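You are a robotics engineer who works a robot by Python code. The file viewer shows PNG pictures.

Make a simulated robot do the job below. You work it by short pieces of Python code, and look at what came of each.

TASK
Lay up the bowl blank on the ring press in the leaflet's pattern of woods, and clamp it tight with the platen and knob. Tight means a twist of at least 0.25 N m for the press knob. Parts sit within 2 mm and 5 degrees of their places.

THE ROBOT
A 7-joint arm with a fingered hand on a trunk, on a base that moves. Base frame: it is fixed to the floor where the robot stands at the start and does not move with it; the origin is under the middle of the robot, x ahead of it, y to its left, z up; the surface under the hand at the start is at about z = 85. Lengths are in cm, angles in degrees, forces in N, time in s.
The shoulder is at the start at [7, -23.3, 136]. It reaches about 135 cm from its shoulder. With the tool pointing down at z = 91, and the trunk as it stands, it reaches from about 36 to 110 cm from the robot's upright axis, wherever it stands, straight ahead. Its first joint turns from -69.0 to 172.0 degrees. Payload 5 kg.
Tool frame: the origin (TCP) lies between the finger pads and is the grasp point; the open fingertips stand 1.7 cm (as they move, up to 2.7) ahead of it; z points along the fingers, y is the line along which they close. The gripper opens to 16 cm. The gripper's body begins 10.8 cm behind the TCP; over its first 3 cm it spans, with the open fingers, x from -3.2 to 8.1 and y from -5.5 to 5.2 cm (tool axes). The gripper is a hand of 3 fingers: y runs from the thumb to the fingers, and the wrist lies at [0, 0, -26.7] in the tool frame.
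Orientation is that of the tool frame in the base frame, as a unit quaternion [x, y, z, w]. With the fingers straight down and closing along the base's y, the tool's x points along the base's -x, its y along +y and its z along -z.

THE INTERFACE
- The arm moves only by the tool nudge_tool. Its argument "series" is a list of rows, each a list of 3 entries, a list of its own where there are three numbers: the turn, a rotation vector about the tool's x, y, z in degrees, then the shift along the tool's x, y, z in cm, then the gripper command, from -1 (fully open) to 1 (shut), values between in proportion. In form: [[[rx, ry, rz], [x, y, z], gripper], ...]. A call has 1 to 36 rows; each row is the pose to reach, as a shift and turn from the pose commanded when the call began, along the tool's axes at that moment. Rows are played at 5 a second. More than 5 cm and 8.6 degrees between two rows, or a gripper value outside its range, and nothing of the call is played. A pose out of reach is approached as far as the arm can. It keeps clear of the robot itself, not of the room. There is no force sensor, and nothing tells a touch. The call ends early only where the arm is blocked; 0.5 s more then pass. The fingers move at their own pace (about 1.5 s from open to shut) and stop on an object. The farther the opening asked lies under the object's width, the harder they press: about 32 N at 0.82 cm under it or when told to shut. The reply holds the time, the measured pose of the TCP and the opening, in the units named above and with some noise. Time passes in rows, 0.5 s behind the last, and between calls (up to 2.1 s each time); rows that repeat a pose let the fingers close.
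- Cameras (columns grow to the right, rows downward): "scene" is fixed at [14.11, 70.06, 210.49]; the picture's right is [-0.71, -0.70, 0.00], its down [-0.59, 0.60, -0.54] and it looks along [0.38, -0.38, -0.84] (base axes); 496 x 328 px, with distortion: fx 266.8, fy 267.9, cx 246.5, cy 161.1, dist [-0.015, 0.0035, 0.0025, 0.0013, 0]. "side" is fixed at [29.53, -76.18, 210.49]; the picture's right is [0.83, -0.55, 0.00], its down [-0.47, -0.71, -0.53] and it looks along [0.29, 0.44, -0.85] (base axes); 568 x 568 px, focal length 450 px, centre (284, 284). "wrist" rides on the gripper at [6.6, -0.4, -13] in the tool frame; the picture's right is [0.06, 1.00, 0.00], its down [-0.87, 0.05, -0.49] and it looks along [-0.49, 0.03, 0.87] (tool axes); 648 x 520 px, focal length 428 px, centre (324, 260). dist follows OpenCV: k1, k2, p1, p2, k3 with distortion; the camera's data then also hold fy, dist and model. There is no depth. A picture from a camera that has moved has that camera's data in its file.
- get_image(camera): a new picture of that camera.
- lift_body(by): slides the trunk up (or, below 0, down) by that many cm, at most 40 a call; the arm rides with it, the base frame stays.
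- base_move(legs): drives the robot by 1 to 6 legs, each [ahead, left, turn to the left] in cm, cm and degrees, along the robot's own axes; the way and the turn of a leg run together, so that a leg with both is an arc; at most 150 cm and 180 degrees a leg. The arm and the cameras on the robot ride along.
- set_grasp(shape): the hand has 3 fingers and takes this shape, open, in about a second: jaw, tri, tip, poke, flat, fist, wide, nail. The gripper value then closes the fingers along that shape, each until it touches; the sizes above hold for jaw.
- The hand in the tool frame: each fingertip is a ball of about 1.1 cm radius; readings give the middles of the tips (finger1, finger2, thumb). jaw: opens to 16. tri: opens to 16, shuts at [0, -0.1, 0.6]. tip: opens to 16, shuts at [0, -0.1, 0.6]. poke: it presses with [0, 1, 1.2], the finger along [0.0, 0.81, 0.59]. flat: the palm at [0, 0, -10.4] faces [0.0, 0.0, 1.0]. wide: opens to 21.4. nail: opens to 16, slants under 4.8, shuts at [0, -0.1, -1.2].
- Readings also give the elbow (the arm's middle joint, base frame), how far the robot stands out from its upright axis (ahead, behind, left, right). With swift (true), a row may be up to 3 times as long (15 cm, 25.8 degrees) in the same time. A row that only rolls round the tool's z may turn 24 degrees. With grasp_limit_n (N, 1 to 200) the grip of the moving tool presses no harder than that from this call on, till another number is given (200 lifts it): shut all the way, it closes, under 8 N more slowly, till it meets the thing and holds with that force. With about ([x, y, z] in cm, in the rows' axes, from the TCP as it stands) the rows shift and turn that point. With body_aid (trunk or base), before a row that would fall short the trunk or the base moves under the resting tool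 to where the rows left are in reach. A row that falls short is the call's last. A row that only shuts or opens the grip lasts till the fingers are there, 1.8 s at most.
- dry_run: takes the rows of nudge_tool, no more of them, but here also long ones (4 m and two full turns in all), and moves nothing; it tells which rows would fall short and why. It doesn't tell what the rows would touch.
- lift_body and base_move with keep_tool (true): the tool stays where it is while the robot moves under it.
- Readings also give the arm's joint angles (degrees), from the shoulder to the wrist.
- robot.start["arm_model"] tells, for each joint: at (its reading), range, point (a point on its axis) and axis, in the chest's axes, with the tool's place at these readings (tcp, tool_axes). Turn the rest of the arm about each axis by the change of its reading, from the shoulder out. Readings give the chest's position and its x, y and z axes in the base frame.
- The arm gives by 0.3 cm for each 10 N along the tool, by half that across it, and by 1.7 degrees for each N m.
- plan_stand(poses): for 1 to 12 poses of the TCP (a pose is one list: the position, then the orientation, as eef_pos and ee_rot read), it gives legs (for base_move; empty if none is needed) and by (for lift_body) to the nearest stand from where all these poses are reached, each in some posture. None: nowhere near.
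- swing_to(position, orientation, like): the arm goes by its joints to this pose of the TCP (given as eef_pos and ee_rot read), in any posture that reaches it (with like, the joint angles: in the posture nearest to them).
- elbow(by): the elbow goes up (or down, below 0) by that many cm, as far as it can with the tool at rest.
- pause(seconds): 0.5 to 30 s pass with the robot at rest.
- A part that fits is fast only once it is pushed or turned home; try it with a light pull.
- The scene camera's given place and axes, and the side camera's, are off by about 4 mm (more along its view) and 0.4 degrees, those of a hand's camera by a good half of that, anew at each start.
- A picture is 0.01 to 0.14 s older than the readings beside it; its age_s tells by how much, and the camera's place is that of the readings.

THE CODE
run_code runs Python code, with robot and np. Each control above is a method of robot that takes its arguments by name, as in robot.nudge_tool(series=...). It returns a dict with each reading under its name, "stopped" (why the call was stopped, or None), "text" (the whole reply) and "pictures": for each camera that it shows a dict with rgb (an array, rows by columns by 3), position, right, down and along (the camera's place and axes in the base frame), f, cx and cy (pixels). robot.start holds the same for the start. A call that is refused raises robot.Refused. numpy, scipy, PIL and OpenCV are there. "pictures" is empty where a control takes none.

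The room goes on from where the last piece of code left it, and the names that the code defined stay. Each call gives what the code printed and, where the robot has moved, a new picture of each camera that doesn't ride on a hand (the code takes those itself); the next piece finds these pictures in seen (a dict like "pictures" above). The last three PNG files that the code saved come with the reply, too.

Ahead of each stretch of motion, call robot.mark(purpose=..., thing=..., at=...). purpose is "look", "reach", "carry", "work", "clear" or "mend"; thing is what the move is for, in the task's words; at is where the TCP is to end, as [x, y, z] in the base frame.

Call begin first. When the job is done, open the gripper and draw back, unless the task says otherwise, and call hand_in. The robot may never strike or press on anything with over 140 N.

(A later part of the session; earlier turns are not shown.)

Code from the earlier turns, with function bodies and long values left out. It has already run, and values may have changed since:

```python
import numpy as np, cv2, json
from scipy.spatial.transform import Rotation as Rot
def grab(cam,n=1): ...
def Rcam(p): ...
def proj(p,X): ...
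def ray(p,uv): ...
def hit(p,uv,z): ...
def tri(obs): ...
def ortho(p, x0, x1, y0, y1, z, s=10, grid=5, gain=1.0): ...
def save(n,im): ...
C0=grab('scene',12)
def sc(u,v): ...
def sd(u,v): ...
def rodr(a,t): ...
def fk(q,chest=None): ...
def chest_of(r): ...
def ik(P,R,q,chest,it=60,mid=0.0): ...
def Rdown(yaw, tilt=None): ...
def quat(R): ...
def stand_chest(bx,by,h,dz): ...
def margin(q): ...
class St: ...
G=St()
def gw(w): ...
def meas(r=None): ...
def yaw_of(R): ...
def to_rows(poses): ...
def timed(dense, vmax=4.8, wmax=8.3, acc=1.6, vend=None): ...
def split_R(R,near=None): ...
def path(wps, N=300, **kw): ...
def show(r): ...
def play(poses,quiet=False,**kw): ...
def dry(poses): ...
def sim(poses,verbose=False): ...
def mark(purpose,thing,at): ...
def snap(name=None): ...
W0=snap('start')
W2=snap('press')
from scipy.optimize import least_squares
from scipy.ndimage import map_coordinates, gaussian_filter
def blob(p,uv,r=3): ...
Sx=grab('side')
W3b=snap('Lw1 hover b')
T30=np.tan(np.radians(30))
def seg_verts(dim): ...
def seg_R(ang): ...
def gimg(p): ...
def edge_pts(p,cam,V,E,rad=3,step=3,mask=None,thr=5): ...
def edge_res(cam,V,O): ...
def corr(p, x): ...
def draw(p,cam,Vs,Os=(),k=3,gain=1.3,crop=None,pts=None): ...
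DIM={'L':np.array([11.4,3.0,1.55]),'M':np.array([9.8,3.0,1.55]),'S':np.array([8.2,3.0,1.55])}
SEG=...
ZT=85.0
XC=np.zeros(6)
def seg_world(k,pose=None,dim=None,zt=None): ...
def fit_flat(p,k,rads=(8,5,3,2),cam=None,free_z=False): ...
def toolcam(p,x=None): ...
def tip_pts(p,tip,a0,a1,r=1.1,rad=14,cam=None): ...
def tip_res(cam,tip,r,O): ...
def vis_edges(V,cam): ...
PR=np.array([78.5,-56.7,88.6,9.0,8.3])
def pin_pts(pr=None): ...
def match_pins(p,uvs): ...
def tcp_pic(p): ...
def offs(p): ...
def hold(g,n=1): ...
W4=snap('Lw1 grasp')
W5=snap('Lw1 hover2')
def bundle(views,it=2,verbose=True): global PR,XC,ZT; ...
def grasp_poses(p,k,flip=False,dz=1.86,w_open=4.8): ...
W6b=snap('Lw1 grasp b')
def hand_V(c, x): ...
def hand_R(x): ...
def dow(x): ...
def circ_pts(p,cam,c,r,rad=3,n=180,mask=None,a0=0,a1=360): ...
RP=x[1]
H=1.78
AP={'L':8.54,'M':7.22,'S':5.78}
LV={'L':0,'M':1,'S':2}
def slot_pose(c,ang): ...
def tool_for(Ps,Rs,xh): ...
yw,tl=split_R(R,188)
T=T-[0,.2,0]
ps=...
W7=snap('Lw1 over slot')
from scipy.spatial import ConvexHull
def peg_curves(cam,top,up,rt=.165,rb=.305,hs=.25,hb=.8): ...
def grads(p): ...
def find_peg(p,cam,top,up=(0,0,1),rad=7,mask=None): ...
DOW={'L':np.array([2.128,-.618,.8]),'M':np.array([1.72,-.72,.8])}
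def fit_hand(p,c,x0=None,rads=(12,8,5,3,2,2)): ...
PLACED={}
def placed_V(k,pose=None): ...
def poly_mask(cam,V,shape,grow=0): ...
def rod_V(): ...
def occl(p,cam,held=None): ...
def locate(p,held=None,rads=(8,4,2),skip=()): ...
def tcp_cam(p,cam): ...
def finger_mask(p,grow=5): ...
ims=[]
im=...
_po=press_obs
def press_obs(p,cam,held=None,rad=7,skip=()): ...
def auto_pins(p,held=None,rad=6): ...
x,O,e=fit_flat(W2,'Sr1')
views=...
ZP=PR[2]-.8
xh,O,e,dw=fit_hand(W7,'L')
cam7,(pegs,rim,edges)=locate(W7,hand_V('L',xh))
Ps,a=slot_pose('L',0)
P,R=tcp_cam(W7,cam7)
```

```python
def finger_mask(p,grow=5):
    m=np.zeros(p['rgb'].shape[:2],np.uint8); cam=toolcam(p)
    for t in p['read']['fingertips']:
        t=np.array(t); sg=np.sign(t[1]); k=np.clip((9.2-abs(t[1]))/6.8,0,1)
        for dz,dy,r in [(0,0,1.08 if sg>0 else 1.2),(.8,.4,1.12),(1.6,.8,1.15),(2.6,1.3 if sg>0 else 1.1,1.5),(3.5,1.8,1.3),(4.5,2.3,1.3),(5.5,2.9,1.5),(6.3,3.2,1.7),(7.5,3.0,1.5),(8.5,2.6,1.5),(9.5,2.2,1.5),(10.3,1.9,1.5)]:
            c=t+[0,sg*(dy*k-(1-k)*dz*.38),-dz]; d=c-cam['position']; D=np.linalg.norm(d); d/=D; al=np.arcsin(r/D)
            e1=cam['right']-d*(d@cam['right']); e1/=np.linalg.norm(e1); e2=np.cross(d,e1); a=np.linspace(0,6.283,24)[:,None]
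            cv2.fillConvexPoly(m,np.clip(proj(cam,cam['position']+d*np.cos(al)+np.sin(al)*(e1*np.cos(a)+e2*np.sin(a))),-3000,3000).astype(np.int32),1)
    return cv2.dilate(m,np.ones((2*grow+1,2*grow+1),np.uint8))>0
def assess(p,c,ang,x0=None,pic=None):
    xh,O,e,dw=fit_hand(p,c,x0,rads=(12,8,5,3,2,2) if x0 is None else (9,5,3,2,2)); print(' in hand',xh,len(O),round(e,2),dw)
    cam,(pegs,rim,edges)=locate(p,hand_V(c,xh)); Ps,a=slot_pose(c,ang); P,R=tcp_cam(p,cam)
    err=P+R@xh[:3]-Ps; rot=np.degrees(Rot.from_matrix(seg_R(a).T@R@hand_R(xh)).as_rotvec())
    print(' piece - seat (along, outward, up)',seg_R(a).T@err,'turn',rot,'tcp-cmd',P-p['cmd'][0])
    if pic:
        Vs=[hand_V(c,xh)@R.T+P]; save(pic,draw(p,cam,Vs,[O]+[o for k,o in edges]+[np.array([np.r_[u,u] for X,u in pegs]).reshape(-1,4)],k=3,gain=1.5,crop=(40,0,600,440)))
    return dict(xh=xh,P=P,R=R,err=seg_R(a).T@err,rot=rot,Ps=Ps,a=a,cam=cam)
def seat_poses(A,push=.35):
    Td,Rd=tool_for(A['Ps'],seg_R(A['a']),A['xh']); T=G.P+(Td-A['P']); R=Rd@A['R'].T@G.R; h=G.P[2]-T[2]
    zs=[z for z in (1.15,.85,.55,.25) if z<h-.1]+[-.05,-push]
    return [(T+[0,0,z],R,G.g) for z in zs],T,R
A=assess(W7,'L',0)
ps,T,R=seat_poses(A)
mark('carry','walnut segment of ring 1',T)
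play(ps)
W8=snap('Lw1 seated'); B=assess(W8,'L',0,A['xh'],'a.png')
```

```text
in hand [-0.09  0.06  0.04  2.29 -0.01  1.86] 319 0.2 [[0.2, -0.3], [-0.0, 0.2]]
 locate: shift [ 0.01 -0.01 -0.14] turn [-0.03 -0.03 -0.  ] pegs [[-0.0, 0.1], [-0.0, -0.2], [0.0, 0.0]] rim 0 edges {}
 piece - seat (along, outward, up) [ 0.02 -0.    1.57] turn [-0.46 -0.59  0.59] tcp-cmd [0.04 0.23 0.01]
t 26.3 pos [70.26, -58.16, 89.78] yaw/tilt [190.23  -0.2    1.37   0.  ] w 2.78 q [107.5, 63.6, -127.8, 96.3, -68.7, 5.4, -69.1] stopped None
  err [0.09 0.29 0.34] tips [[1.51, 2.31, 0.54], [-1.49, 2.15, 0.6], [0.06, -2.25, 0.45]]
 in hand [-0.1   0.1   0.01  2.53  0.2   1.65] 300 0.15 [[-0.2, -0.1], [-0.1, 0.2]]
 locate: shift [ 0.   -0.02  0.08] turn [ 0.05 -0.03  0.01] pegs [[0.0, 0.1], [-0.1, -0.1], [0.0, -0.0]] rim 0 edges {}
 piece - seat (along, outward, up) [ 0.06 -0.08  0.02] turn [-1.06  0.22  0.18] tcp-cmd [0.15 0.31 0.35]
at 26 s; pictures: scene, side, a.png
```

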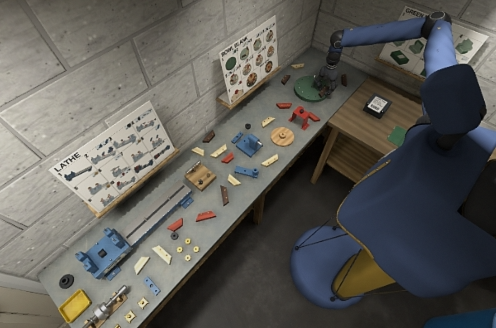

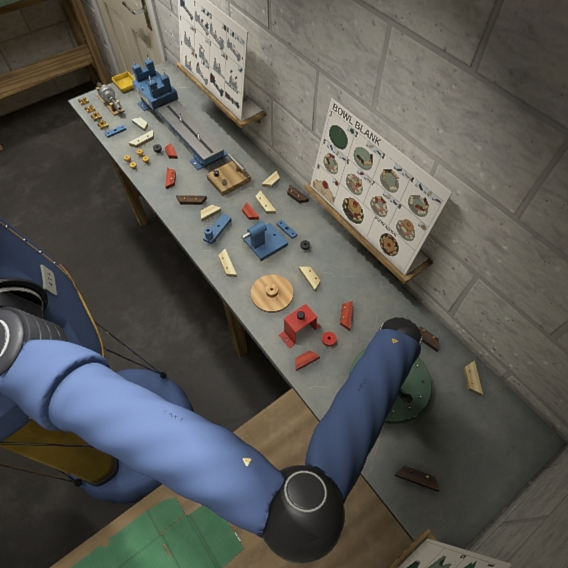

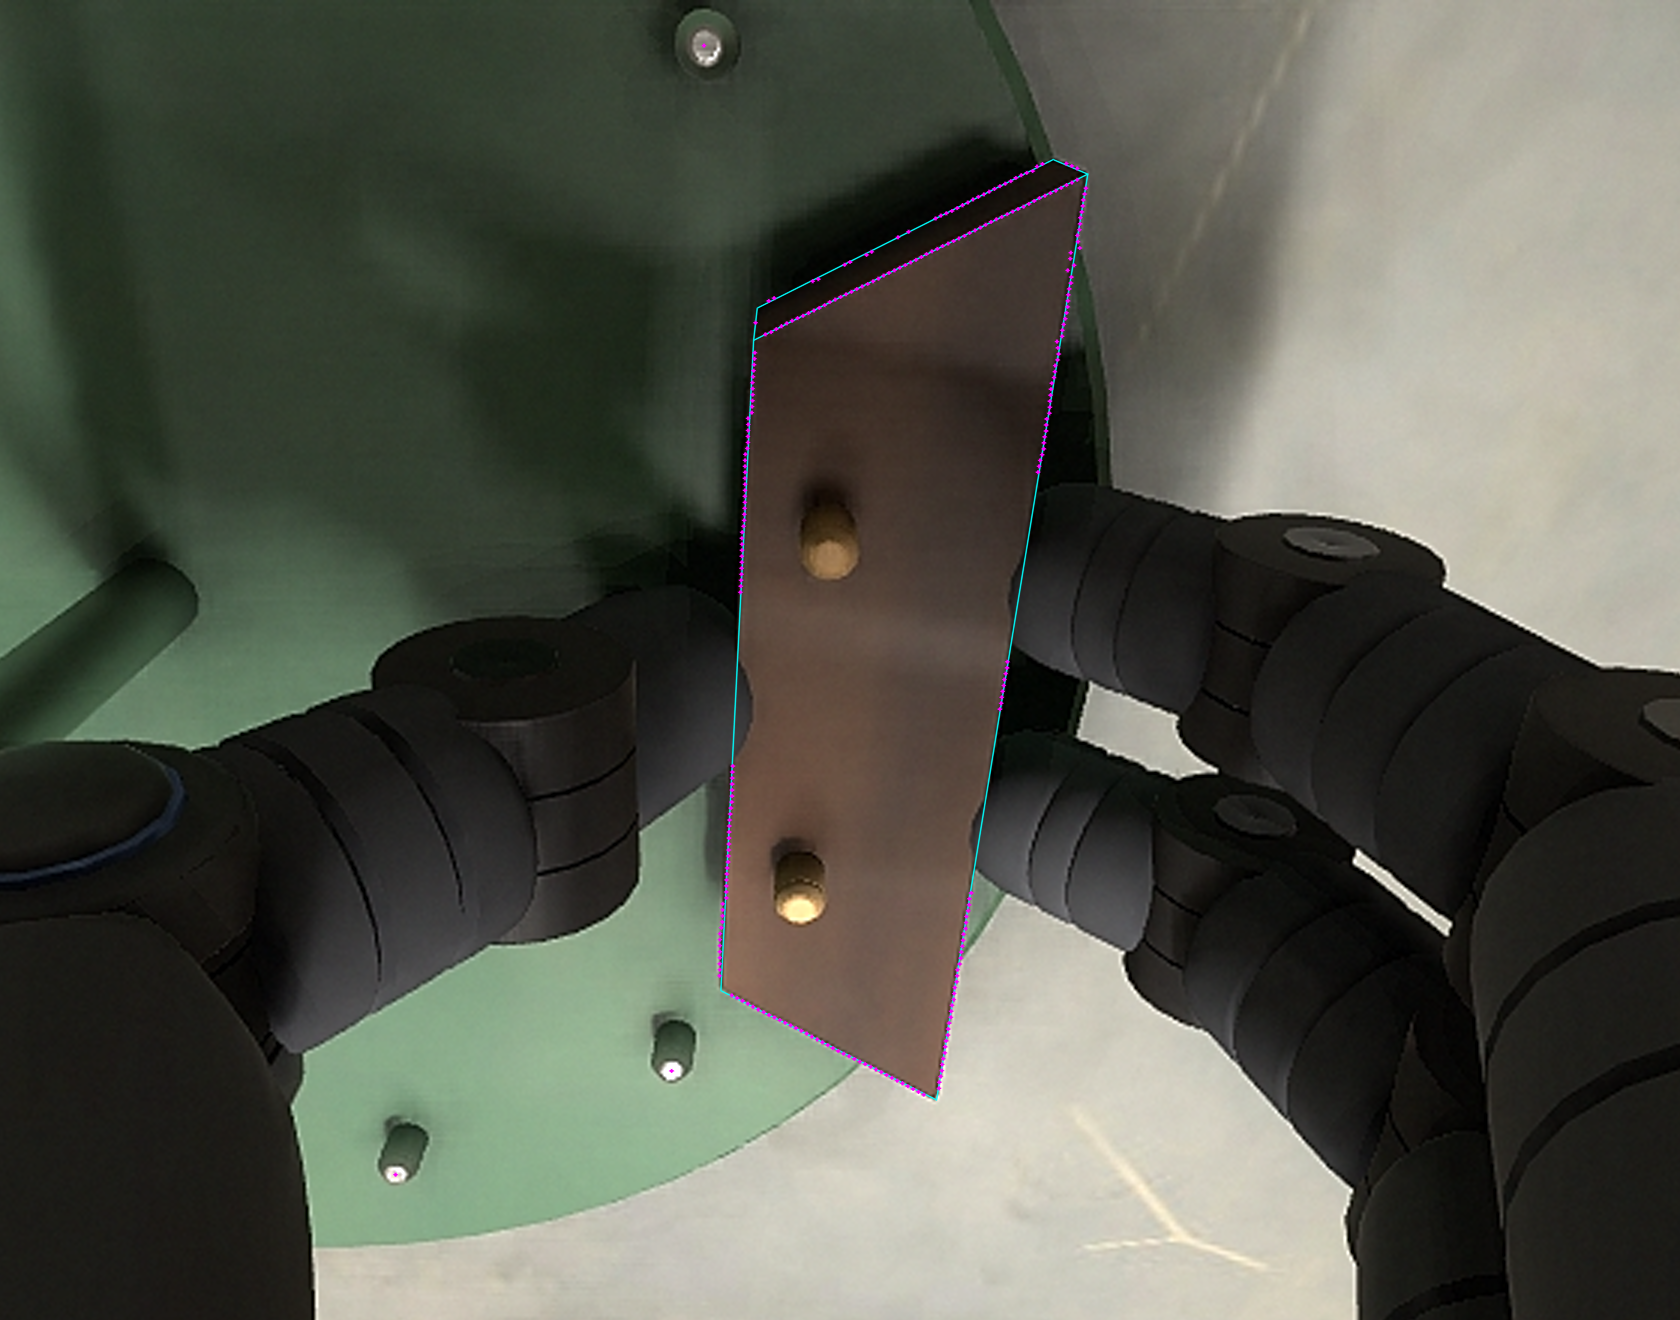

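```python
Tseat=G.P+[0,0,.35]
mark('work','walnut segment of ring 1, light pull',Tseat+[0,0,.2])
play([(Tseat+[0,0,.0],G.R,G.g),(Tseat+[0,0,.2],G.R,G.g)])
W9=snap('Lw1 pull'); B2=assess(W9,'L',0,B['xh'],'a.png')
```

```text
t 26.9 pos [70.16, -58.25, 89.86] yaw/tilt [190.07  -0.24   1.85   0.  ] w 2.79 q [107.6, 63.5, -127.7, 96.2, -69.2, 5.8, -69.2] stopped None
  err [-0.01  0.2  -0.13] tips [[1.51, 2.31, 0.54], [-1.46, 2.33, 0.47], [0.01, -2.31, 0.39]]
 in hand [-0.1   0.09  0.02  2.68  0.18  1.84] 304 0.15 [[-0.0, -0.2], [-0.2, 0.1]]
 locate: shift [-0.07  0.    0.03] turn [ 0.07 -0.02 -0.11] pegs [[-0.1, 0.2], [-0.0, -0.2], [0.1, 0.0]] rim 0 edges {}
 piece - seat (along, outward, up) [ 0.02 -0.04  0.07] turn [-0.71 -0.01  0.02] tcp-cmd [ 0.1   0.25 -0.15]
at 27 s; pictures: scene, side, a.png
```

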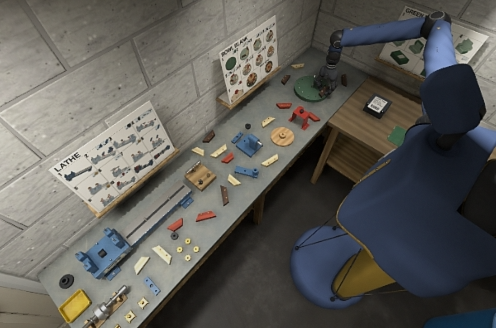

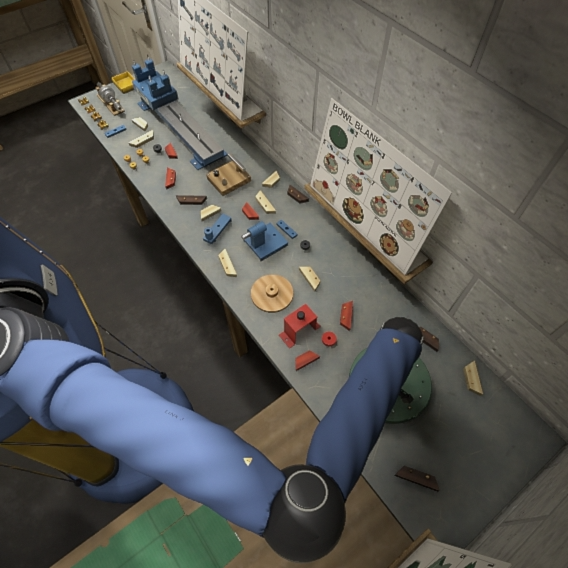

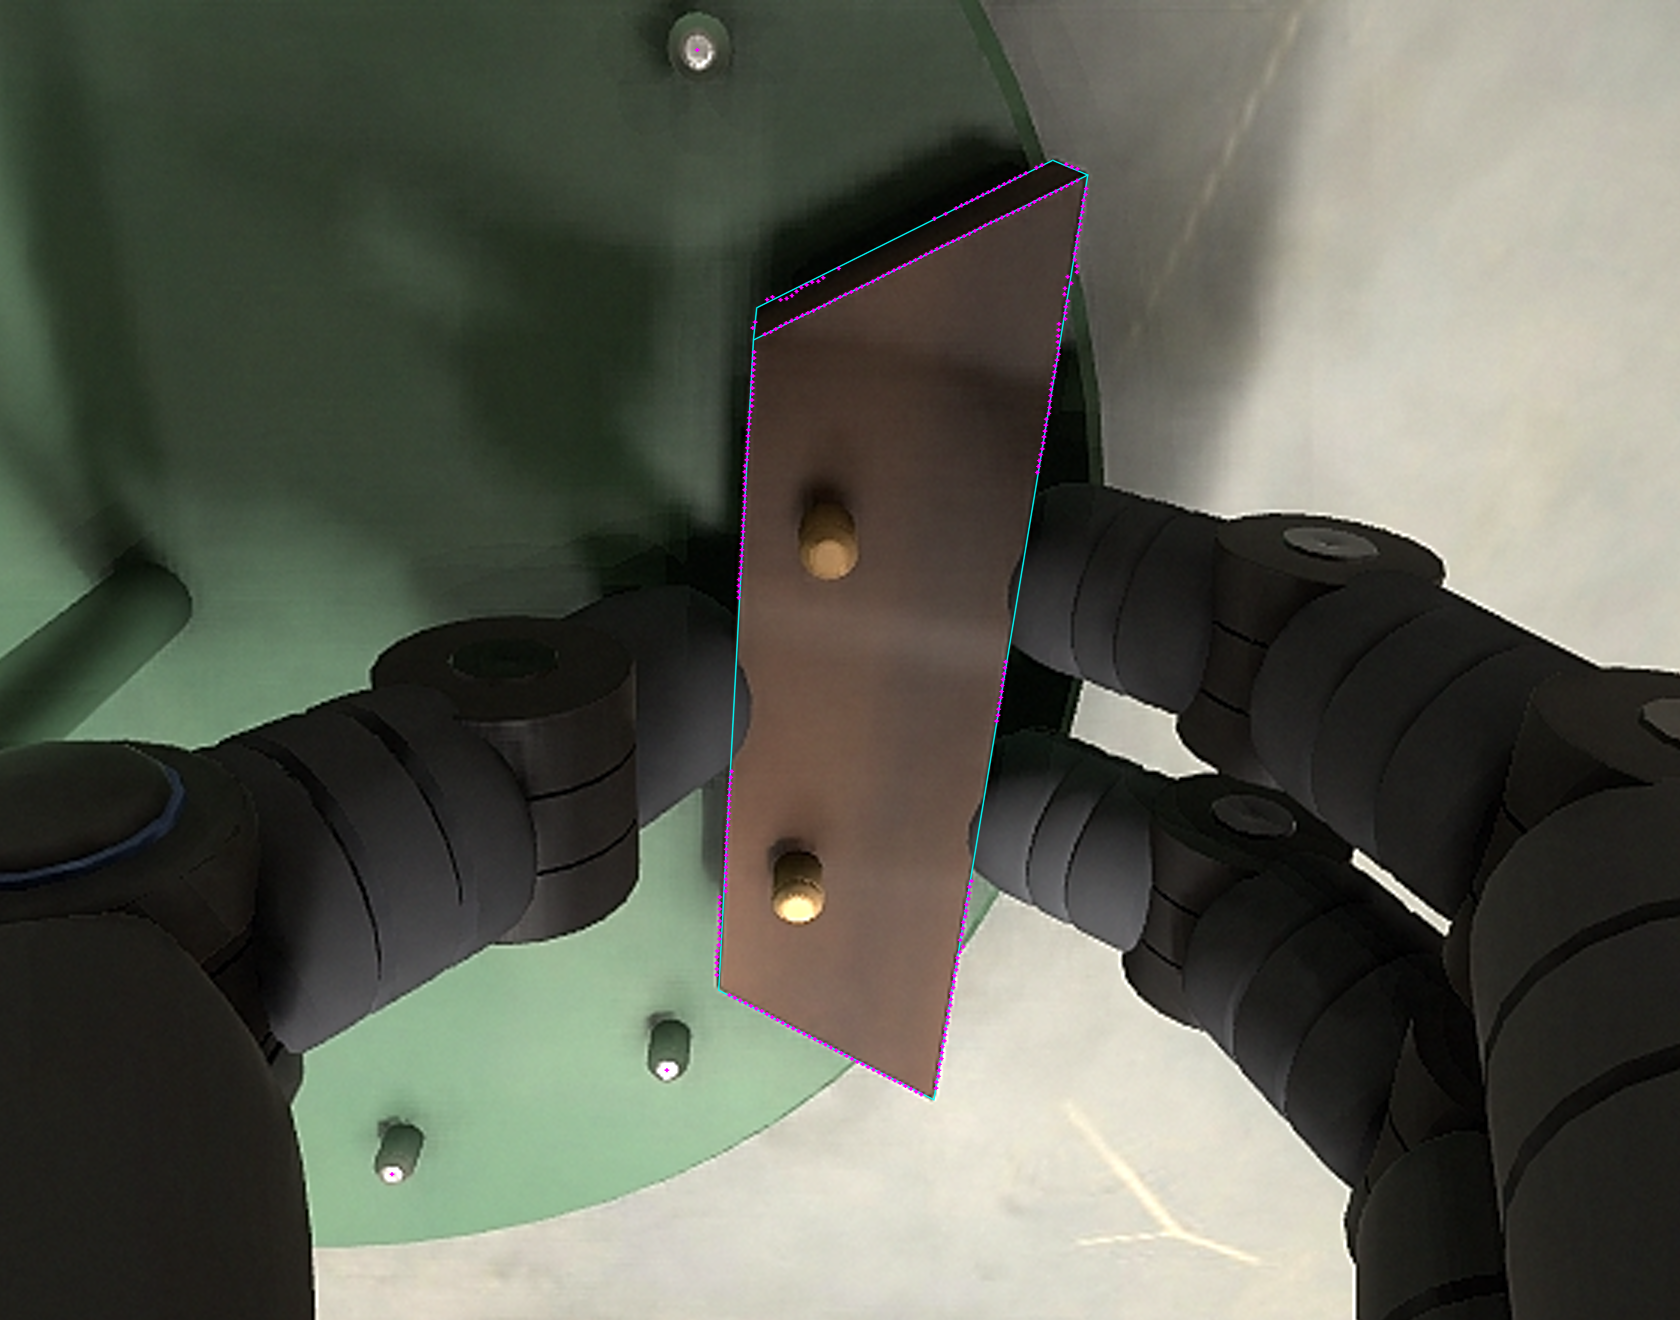

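```python
play([(Tseat+[0,0,.42],G.R,G.g)])
W10=snap('Lw1 pull2'); B3=assess(W10,'L',0,B['xh'])
```

```text
t 27.5 pos [70.15, -58.27, 90.09] yaw/tilt [190.07  -0.35   2.09   0.  ] w 2.79 q [107.8, 63.5, -127.6, 96.2, -69.6, 5.9, -69.1] stopped None
  err [-0.02  0.18 -0.12] tips [[1.51, 2.31, 0.54], [-1.46, 2.33, 0.47], [0.01, -2.31, 0.39]]
 in hand [-0.09  0.08  0.01  2.88  0.45  1.82] 321 0.14 [[-0.1, -0.4], [-0.1, 0.2]]
 locate: shift [-0.02 -0.06  0.03] turn [ 0.02 -0.03 -0.03] pegs [[-0.0, 0.1], [-0.0, -0.2], [0.0, -0.0]] rim 0 edges {}
 piece - seat (along, outward, up) [ 0.05 -0.04  0.4 ] turn [-0.79  0.42 -0.  ] tcp-cmd [ 0.09  0.29 -0.04]
at 28 s; pictures: scene, side
```

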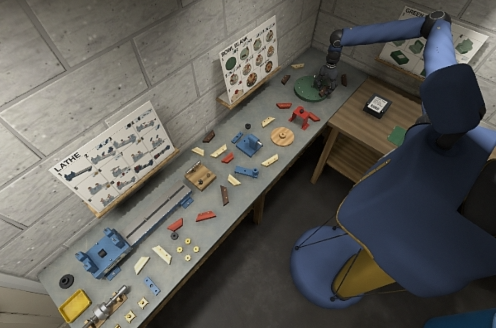

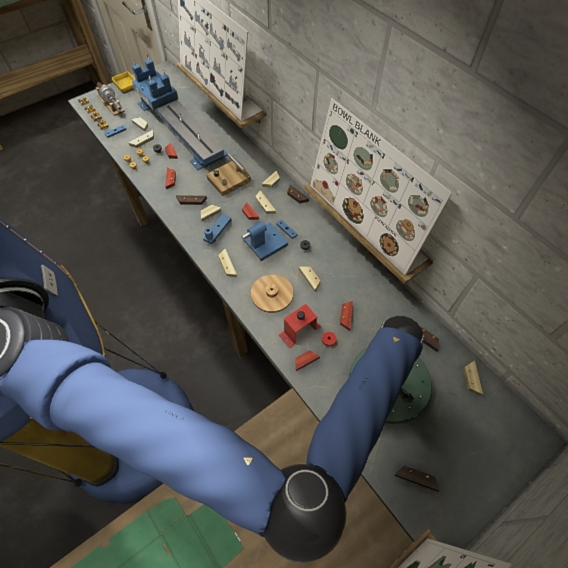

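```python
mark('work','walnut segment of ring 1, press home',Tseat)
play([(Tseat+[0,0,z],G.R,G.g) for z in (.8,1.05,.75,.4,0,-.45,-.9)])
W11=snap('Lw1 press'); B4=assess(W11,'L',0,B['xh'],'a.png')
```

```text
t 29.4 pos [70.42, -58.28, 89.65] yaw/tilt [189.98  -0.19   1.2    0.  ] w 2.9 q [107.4, 63.4, -128.1, 95.9, -68.2, 5.6, -69.1] stopped None
  err [0.25 0.17 0.76] tips [[1.53, 2.49, 0.63], [-1.55, 2.23, 0.45], [-0.03, -2.16, 0.31]]
 in hand [-0.1   0.18 -0.04  3.01  0.36  1.75] 287 0.17 [[-0.3, -0.1], [-0.2, 0.3]]
 locate: shift [-0.05  0.11 -0.06] turn [ 0.05 -0.01 -0.02] pegs [[-0.0, 0.1], [-0.0, -0.1], [0.0, 0.0]] rim 0 edges {}
 piece - seat (along, outward, up) [ 0.04 -0.09  0.01] turn [-1.62  0.22  0.02] tcp-cmd [0.24 0.31 0.83]
at 29 s; pictures: scene, side, a.png
```

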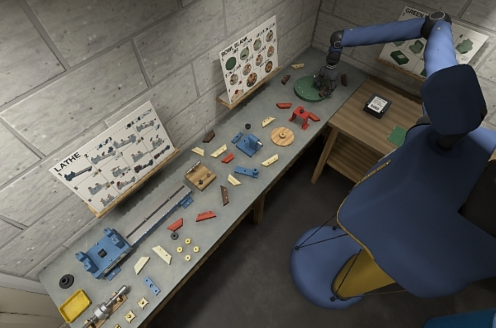

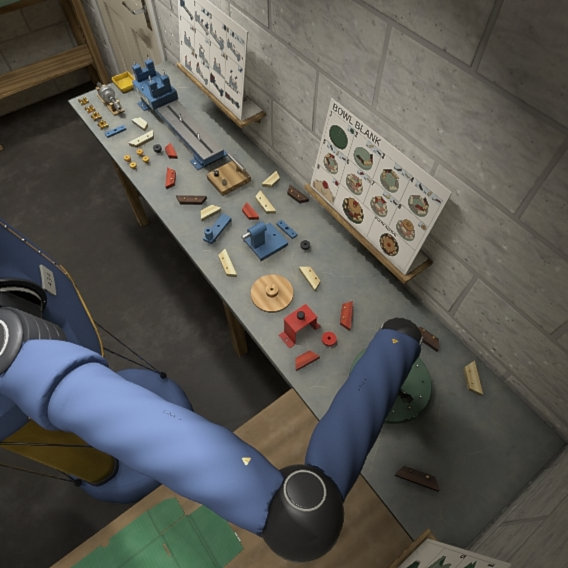

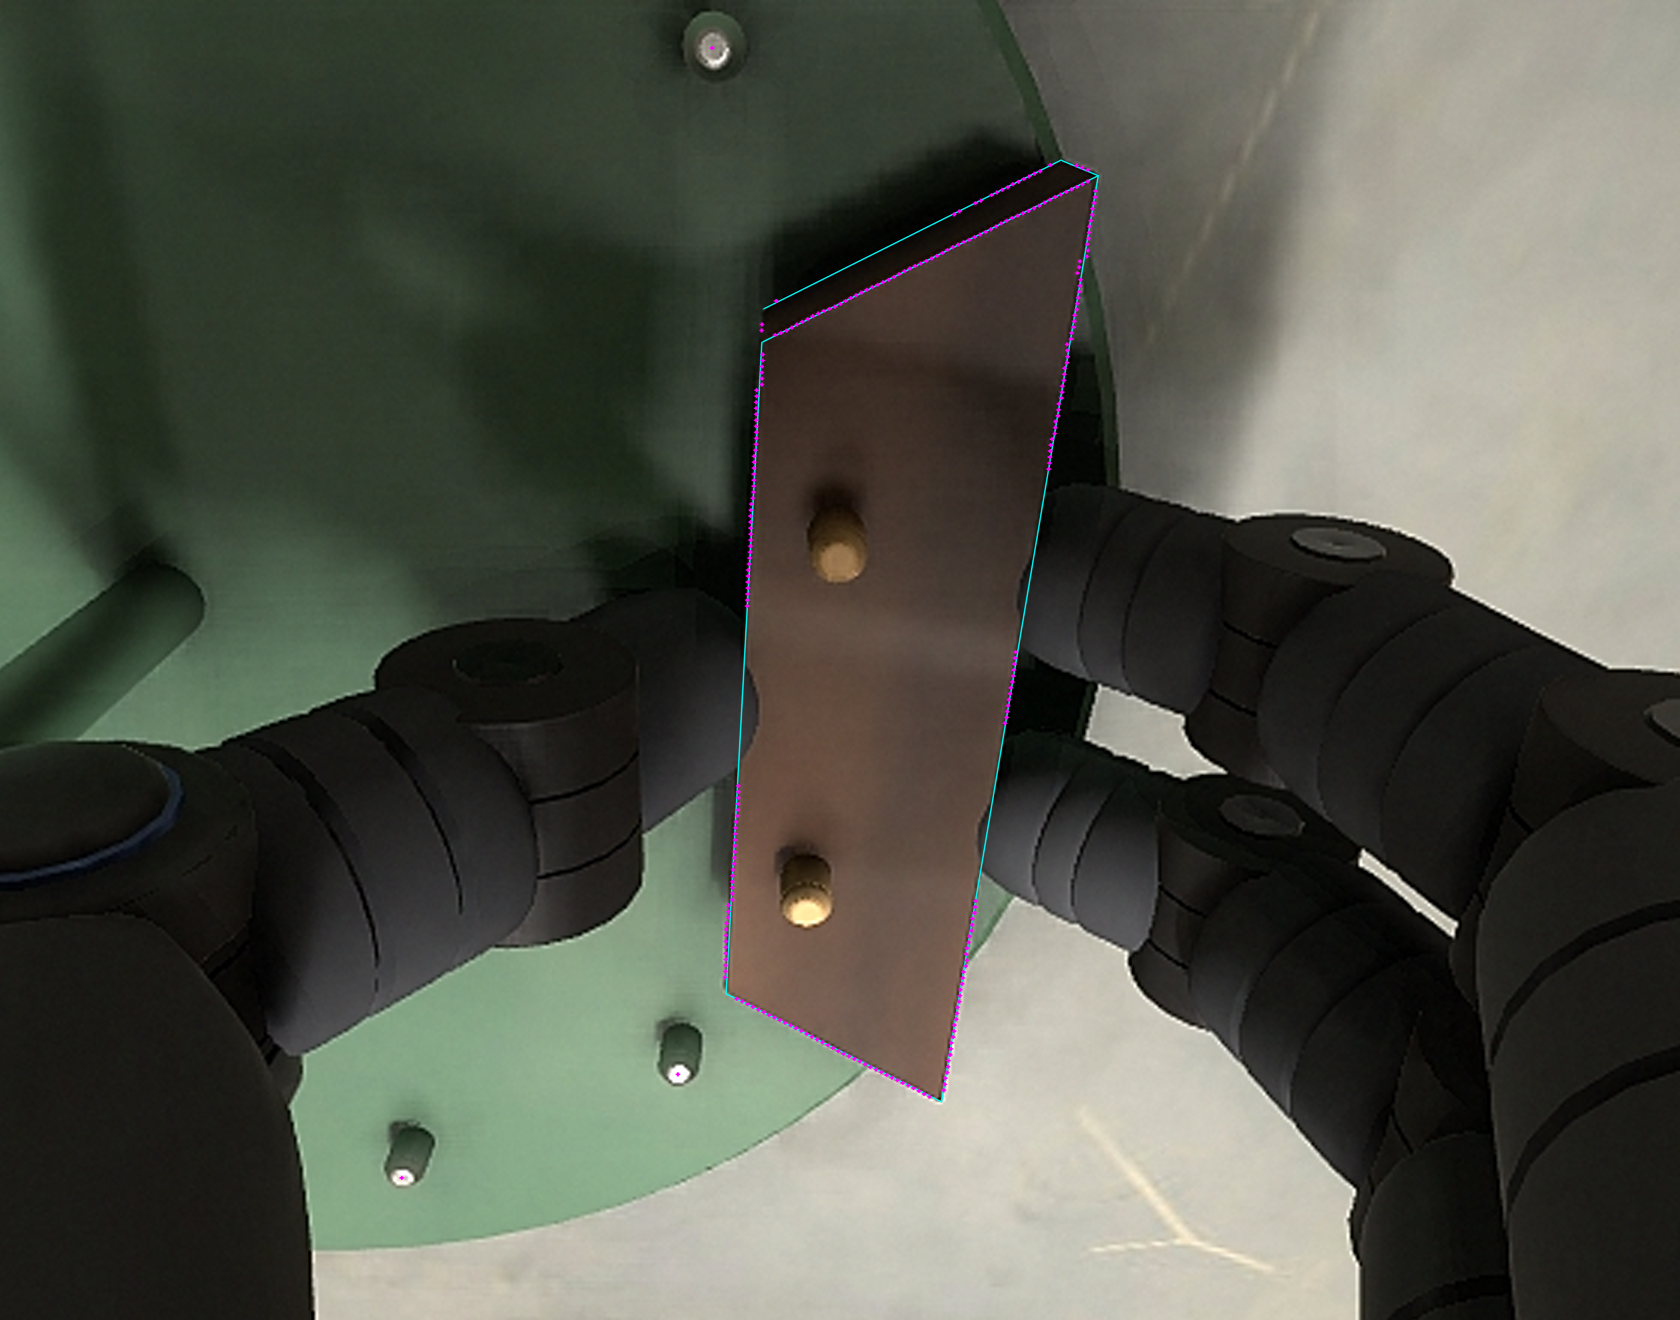

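```python
mark('work','walnut segment of ring 1, light pull',Tseat+[0,0,.25])
play([(Tseat+[0,0,z],G.R,G.g) for z in (-.4,0,.25)])
W12=snap('Lw1 pull3'); B5=assess(W12,'L',0,B['xh'])
```

```text
t 30.3 pos [70.3, -58.2, 90.0] yaw/tilt [190.14  -0.35   2.08   0.  ] w 2.9 q [107.8, 63.4, -128.0, 96.1, -69.2, 5.9, -69.0] stopped None
  err [ 0.13  0.25 -0.04] tips [[1.53, 2.49, 0.63], [-1.5, 2.29, 0.6], [0.05, -2.29, 0.31]]
 in hand [-0.1   0.17 -0.03  4.22  0.58  1.78] 234 0.13 [[-0.1, -0.3], [-0.0, 0.3]]
 locate: shift [-0.03  0.   -0.03] turn [ 0.04 -0.04 -0.02] pegs [[-0.0, 0.2], [-0.0, -0.3], [0.0, 0.0]] rim 0 edges {}
 piece - seat (along, outward, up) [0.01 0.   0.22] turn [-2.28  0.5   0.03] tcp-cmd [ 0.15  0.26 -0.1 ]
at 30 s; pictures: scene, side
```

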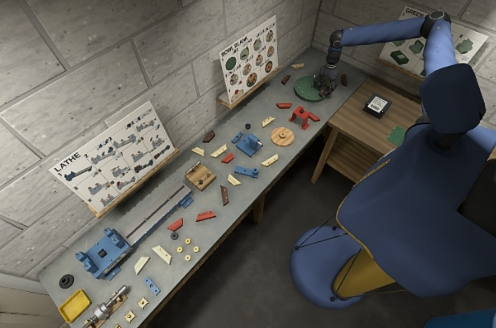

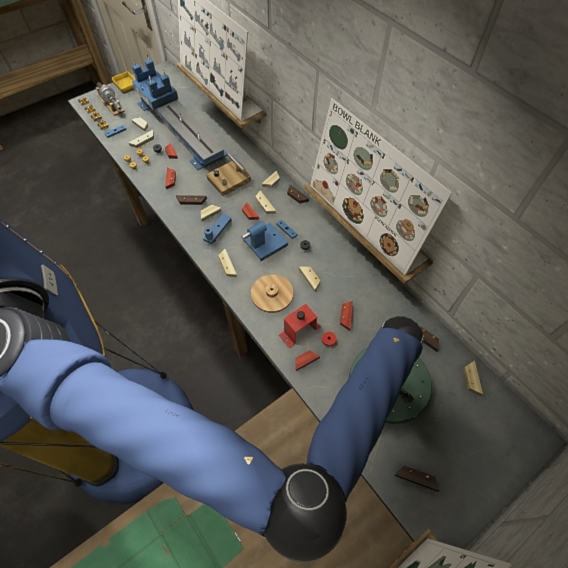

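```python
def fit6(p,k,free_mitre=False):
    cam=corr(p,XC); m=finger_mask(p); x=np.r_[SEG[k],0,0,0,30.,DIM[k[0]][1]]
    def Vf(x):
        L,w,h=DIM[k[0]]; Lm=L-w*T30; w=x[7]; t=np.tan(np.radians(x[6])); top=np.array([[Lm/2+w*t/2,w/2,0],[-Lm/2-w*t/2,w/2,0],[-Lm/2+w*t/2,-w/2,0],[Lm/2-w*t/2,-w/2,0]])
        V=np.vstack([top,top-[0,0,h]]); return V@(seg_R(x[2])@Rot.from_rotvec(np.radians([x[4],x[5],0])).as_matrix()).T+[x[0],x[1],ZT+h+x[3]]
    for rad in (5,3,2):
        V=Vf(x); O=edge_pts(p,cam,V,vis_edges(V,cam['position']),rad=rad,mask=m,step=2)
        s=least_squares(lambda x:np.r_[edge_res(cam,Vf(x),O),(x[6]-30)*(.01 if free_mitre else 100),(x[7]-DIM[k[0]][1])*(1 if free_mitre else 1000),x[3:6]*([.01,.01,.01] if not free_mitre else [.01,100,100])],x,loss='soft_l1',f_scale=.3); x=s.x
    return x[3:],np.median(np.abs(s.fun)).round(3)
for p,k in ((W5,'Lw1'),(W3b,'Lw1a'),(W3b,'Mm1'),(W7,'Sr1'),(W0,'Lw3'),(W0,'Sm1'),(W0,'Lm2')): print(k,fit6(p,k),fit6(p,k,True))
```

```text
Lw1 (array([-0.01, -0.71,  0.37, 30.  ,  2.97]), np.float64(0.108)) (array([-0.02, -0.  ,  0.  , 29.93,  2.97]), np.float64(0.143))
Lw1a (array([ 0.06, -0.5 ,  0.46, 30.  ,  2.97]), np.float64(0.121)) (array([ 0.06, -0.  ,  0.  , 29.67,  2.97]), np.float64(0.122))
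Mm1 (array([ 0.12, -0.1 , -0.15, 30.  ,  3.18]), np.float64(0.044)) (array([ 0.09, -0.  , -0.  , 29.96,  3.19]), np.float64(0.046))
Sr1 (array([ 0.04, -0.25, -0.5 , 30.  ,  3.16]), np.float64(0.081)) (array([ 0.08, -0.  , -0.  , 30.3 ,  3.16]), np.float64(0.091))
Lw3 (array([-0.08,  0.04,  0.27, 30.  ,  2.97]), np.float64(0.046)) (array([-0.02,  0.  ,  0.  , 30.1 ,  2.95]), np.float64(0.035))
Sm1 (array([-0.12, -0.76,  0.53, 30.  ,  3.16]), np.float64(0.045)) (array([-0.1 , -0.  ,  0.  , 29.94,  3.16]), np.float64(0.05))
Lm2 (array([ 0.  ,  0.  ,  0.  , 30.  ,  2.97]), np.float64(0.0)) (array([ 0.  ,  0.  ,  0.  , 30.  ,  2.97]), np.float64(0.0))
at 30 s; pictures: none, as the robot has not moved
```

```python
print({k:np.round(v,2).tolist() for k,v in SEG.items()})
im=W0['rgb'].copy(); m=finger_mask(W0,2); im[m,2]=np.minimum(im[m,2].astype(int)+70,255); save('a.png',im)
for k in ('Lw2','Lm1','Lm3','Mm2','Mr1','Mr2','Sr3','Sm3','Lm2'):
    out=[]
    for p in (Sx,C0):
        x=np.array(SEG[k],float)
        for rad in (4,2,1.5):
            V=seg_world(k,x); E=[(0,1),(1,2),(2,3),(3,0)]; O=edge_pts(p,p,V,E,rad=rad,step=1)
            if len(O)>4: x=least_squares(lambda x:np.r_[edge_res(p,seg_world(k,x),O),(x-SEG[k])*[.3,.3,.03]],x,loss='soft_l1',f_scale=.3).x
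        out.append((x.round(1).tolist(),len(O)))
    print(k,out)
```

```text
{'Lw1': [79.96, -73.79, 106.93], 'Mm1': [99.34, -69.02, -32.53], 'Mw1': [97.11, -52.27, 195.82], 'Mw2': [96.7, 16.99, 11.59], 'Lm2': [619588030927.28, -868139208936.02, 968059888040.24], 'Sr2': [29873276619.58, -339974206092.82, 1065842570496.1], 'Sm1': [65.98, 27.58, -86.94], 'Sm2': [93.26, 28.03, 107.39], 'Lw3': [63.22, 36.19, 56.04], 'Lw2': [68.3, -79.9, 217.5], 'Lm1': [60.1, 4.4, -9.6], 'Lm3': [61.9, 75.6, 97.0], 'Mm2': [80.6, -14.6, 175.0], 'Mr1': [82, -33, -42], 'Mr2': [62.2, 50.4, 150.0], 'Sr1': [62.55, -37.99, -93.45], 'Sr3': [68.6, 63.2, -8.0], 'Sm3': [65.3, 85.0, 193.0], 'Lw1a': [83.33, -74.62, 106.32], 'Lw1b': [80.17, -73.77, 107.11]}
Lw2 [([68.2, -80.1, 216.6], 76), ([68.3, -79.9, 217.5], 4)]
Lm1 [([60.3, 5.0, -10.4], 38), ([60.6, 4.3, -9.9], 18)]
Lm3 [([62.0, 73.6, 97.3], 24), ([61.9, 75.5, 97.4], 25)]
Mm2 [([80.7, -14.7, 176.3], 37), ([81.3, -14.6, 175.3], 9)]
Mr1 [([81.4, -33.7, -39.7], 36), ([82.5, -33.4, -44.1], 11)]
Mr2 [([62.0, 51.1, 149.8], 19), ([61.7, 50.7, 149.6], 20)]
Sr3 [([68.1, 62.4, -11.2], 9), ([68.4, 63.2, -7.8], 14)]
Sm3 [([65.8, 85.1, 193.9], 8), ([65.5, 85.0, 194.1], 19)]
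Lm2 [([619588030927.3, -868139208936.0, 968059888040.2], 0), ([619588030927.3, -868139208936.0, 968059888040.2], 0)]
at 30 s; pictures: a.png
```

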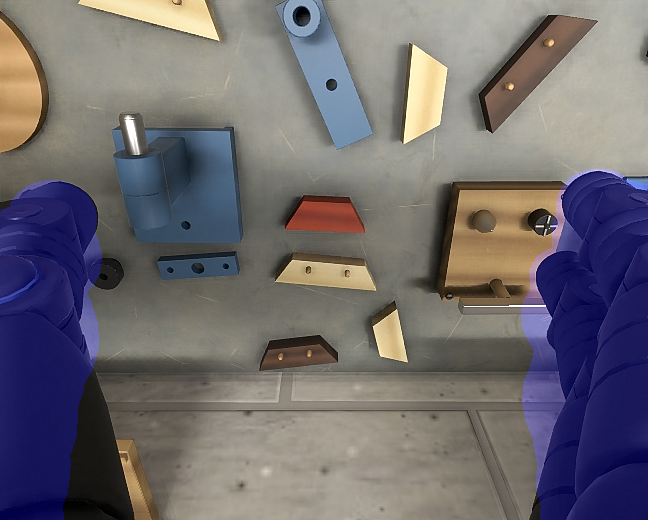

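```python
SEG['Lm2']=[84.85,20.0,-2.5]; SEG['Sr2']=[77.95,19.5,.6]
for k in ('Lm2','Sr2'):
    x,O,e=fit_flat(W0,k); SEG[k]=list(x[:3]); print(k,x,e)
SEG['Lw2']=[68.2,-80.1,216.6]; SEG['Lm1']=[60.3,4.6,-10.2]; SEG['Mm2']=[80.7,-14.8,176.3]; SEG['Mr1']=[81.7,-33.6,-42]; SEG['Mr2']=[61.9,50.8,149.7]; SEG['Lm3']=[61.9,75.6,97.3]; SEG['Sr3']=[68.4,63.2,-8]; SEG['Sm3']=[65.5,85,194]
def gam(im,g=.55): return (255*(im/255.)**g).astype(np.uint8)
save('a.png',cv2.resize(gam(W6b['rgb'][150:400,0:324]),None,fx=6,fy=6,interpolation=cv2.INTER_CUBIC))
save('b.png',cv2.resize(gam(W6b['rgb'][150:400,324:648]),None,fx=6,fy=6,interpolation=cv2.INTER_CUBIC))
cam=toolcam(W6b); print(cam['position'],W6b['read']['fingertips'])
c2=dict(cam); c2['position']=cam['position']+[3.0,0.15,0]
print('distal knuckle cap',tri([(cam,np.array([1449,543])/3),(c2,np.array([1368,817])/3)]))
c2['position']=cam['position']+[3.0,0,0]; print(tri([(cam,np.array([1570,557])/3),(c2,np.array([1487,829])/3)]))
Sx2=grab('scene'); save('c.png',np.hstack([cv2.resize(gam(C0['rgb'][90:170,205:285],.7),None,fx=12,fy=12,interpolation=cv2.INTER_CUBIC),cv2.resize(gam(Sx2['rgb'][35:115,285:365],.7),None,fx=12,fy=12,interpolation=cv2.INTER_CUBIC)]))
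```

```text
Lm2 [84.74 20.08 -2.6  -0.  ] 0.1421064228004849
Sr2 [ 78.47 -35.11   0.57  -0.  ] 5.35433342359438e-05
[  6.33  -0.46 -12.91] [[1.51, 2.31, 0.54], [-1.46, 2.13, 0.64], [0.08, -2.35, 0.37]]
distal knuckle cap (array([ 2.65,  4.25, -1.32]), [array([0.42, 0.09]), array([-0.36, -0.1 ])])
(array([ 2.6 ,  5.39, -1.36]), [array([-0.18, -0.03]), array([0.15, 0.04])])
at 30 s; pictures: a.png, b.png, c.png
```

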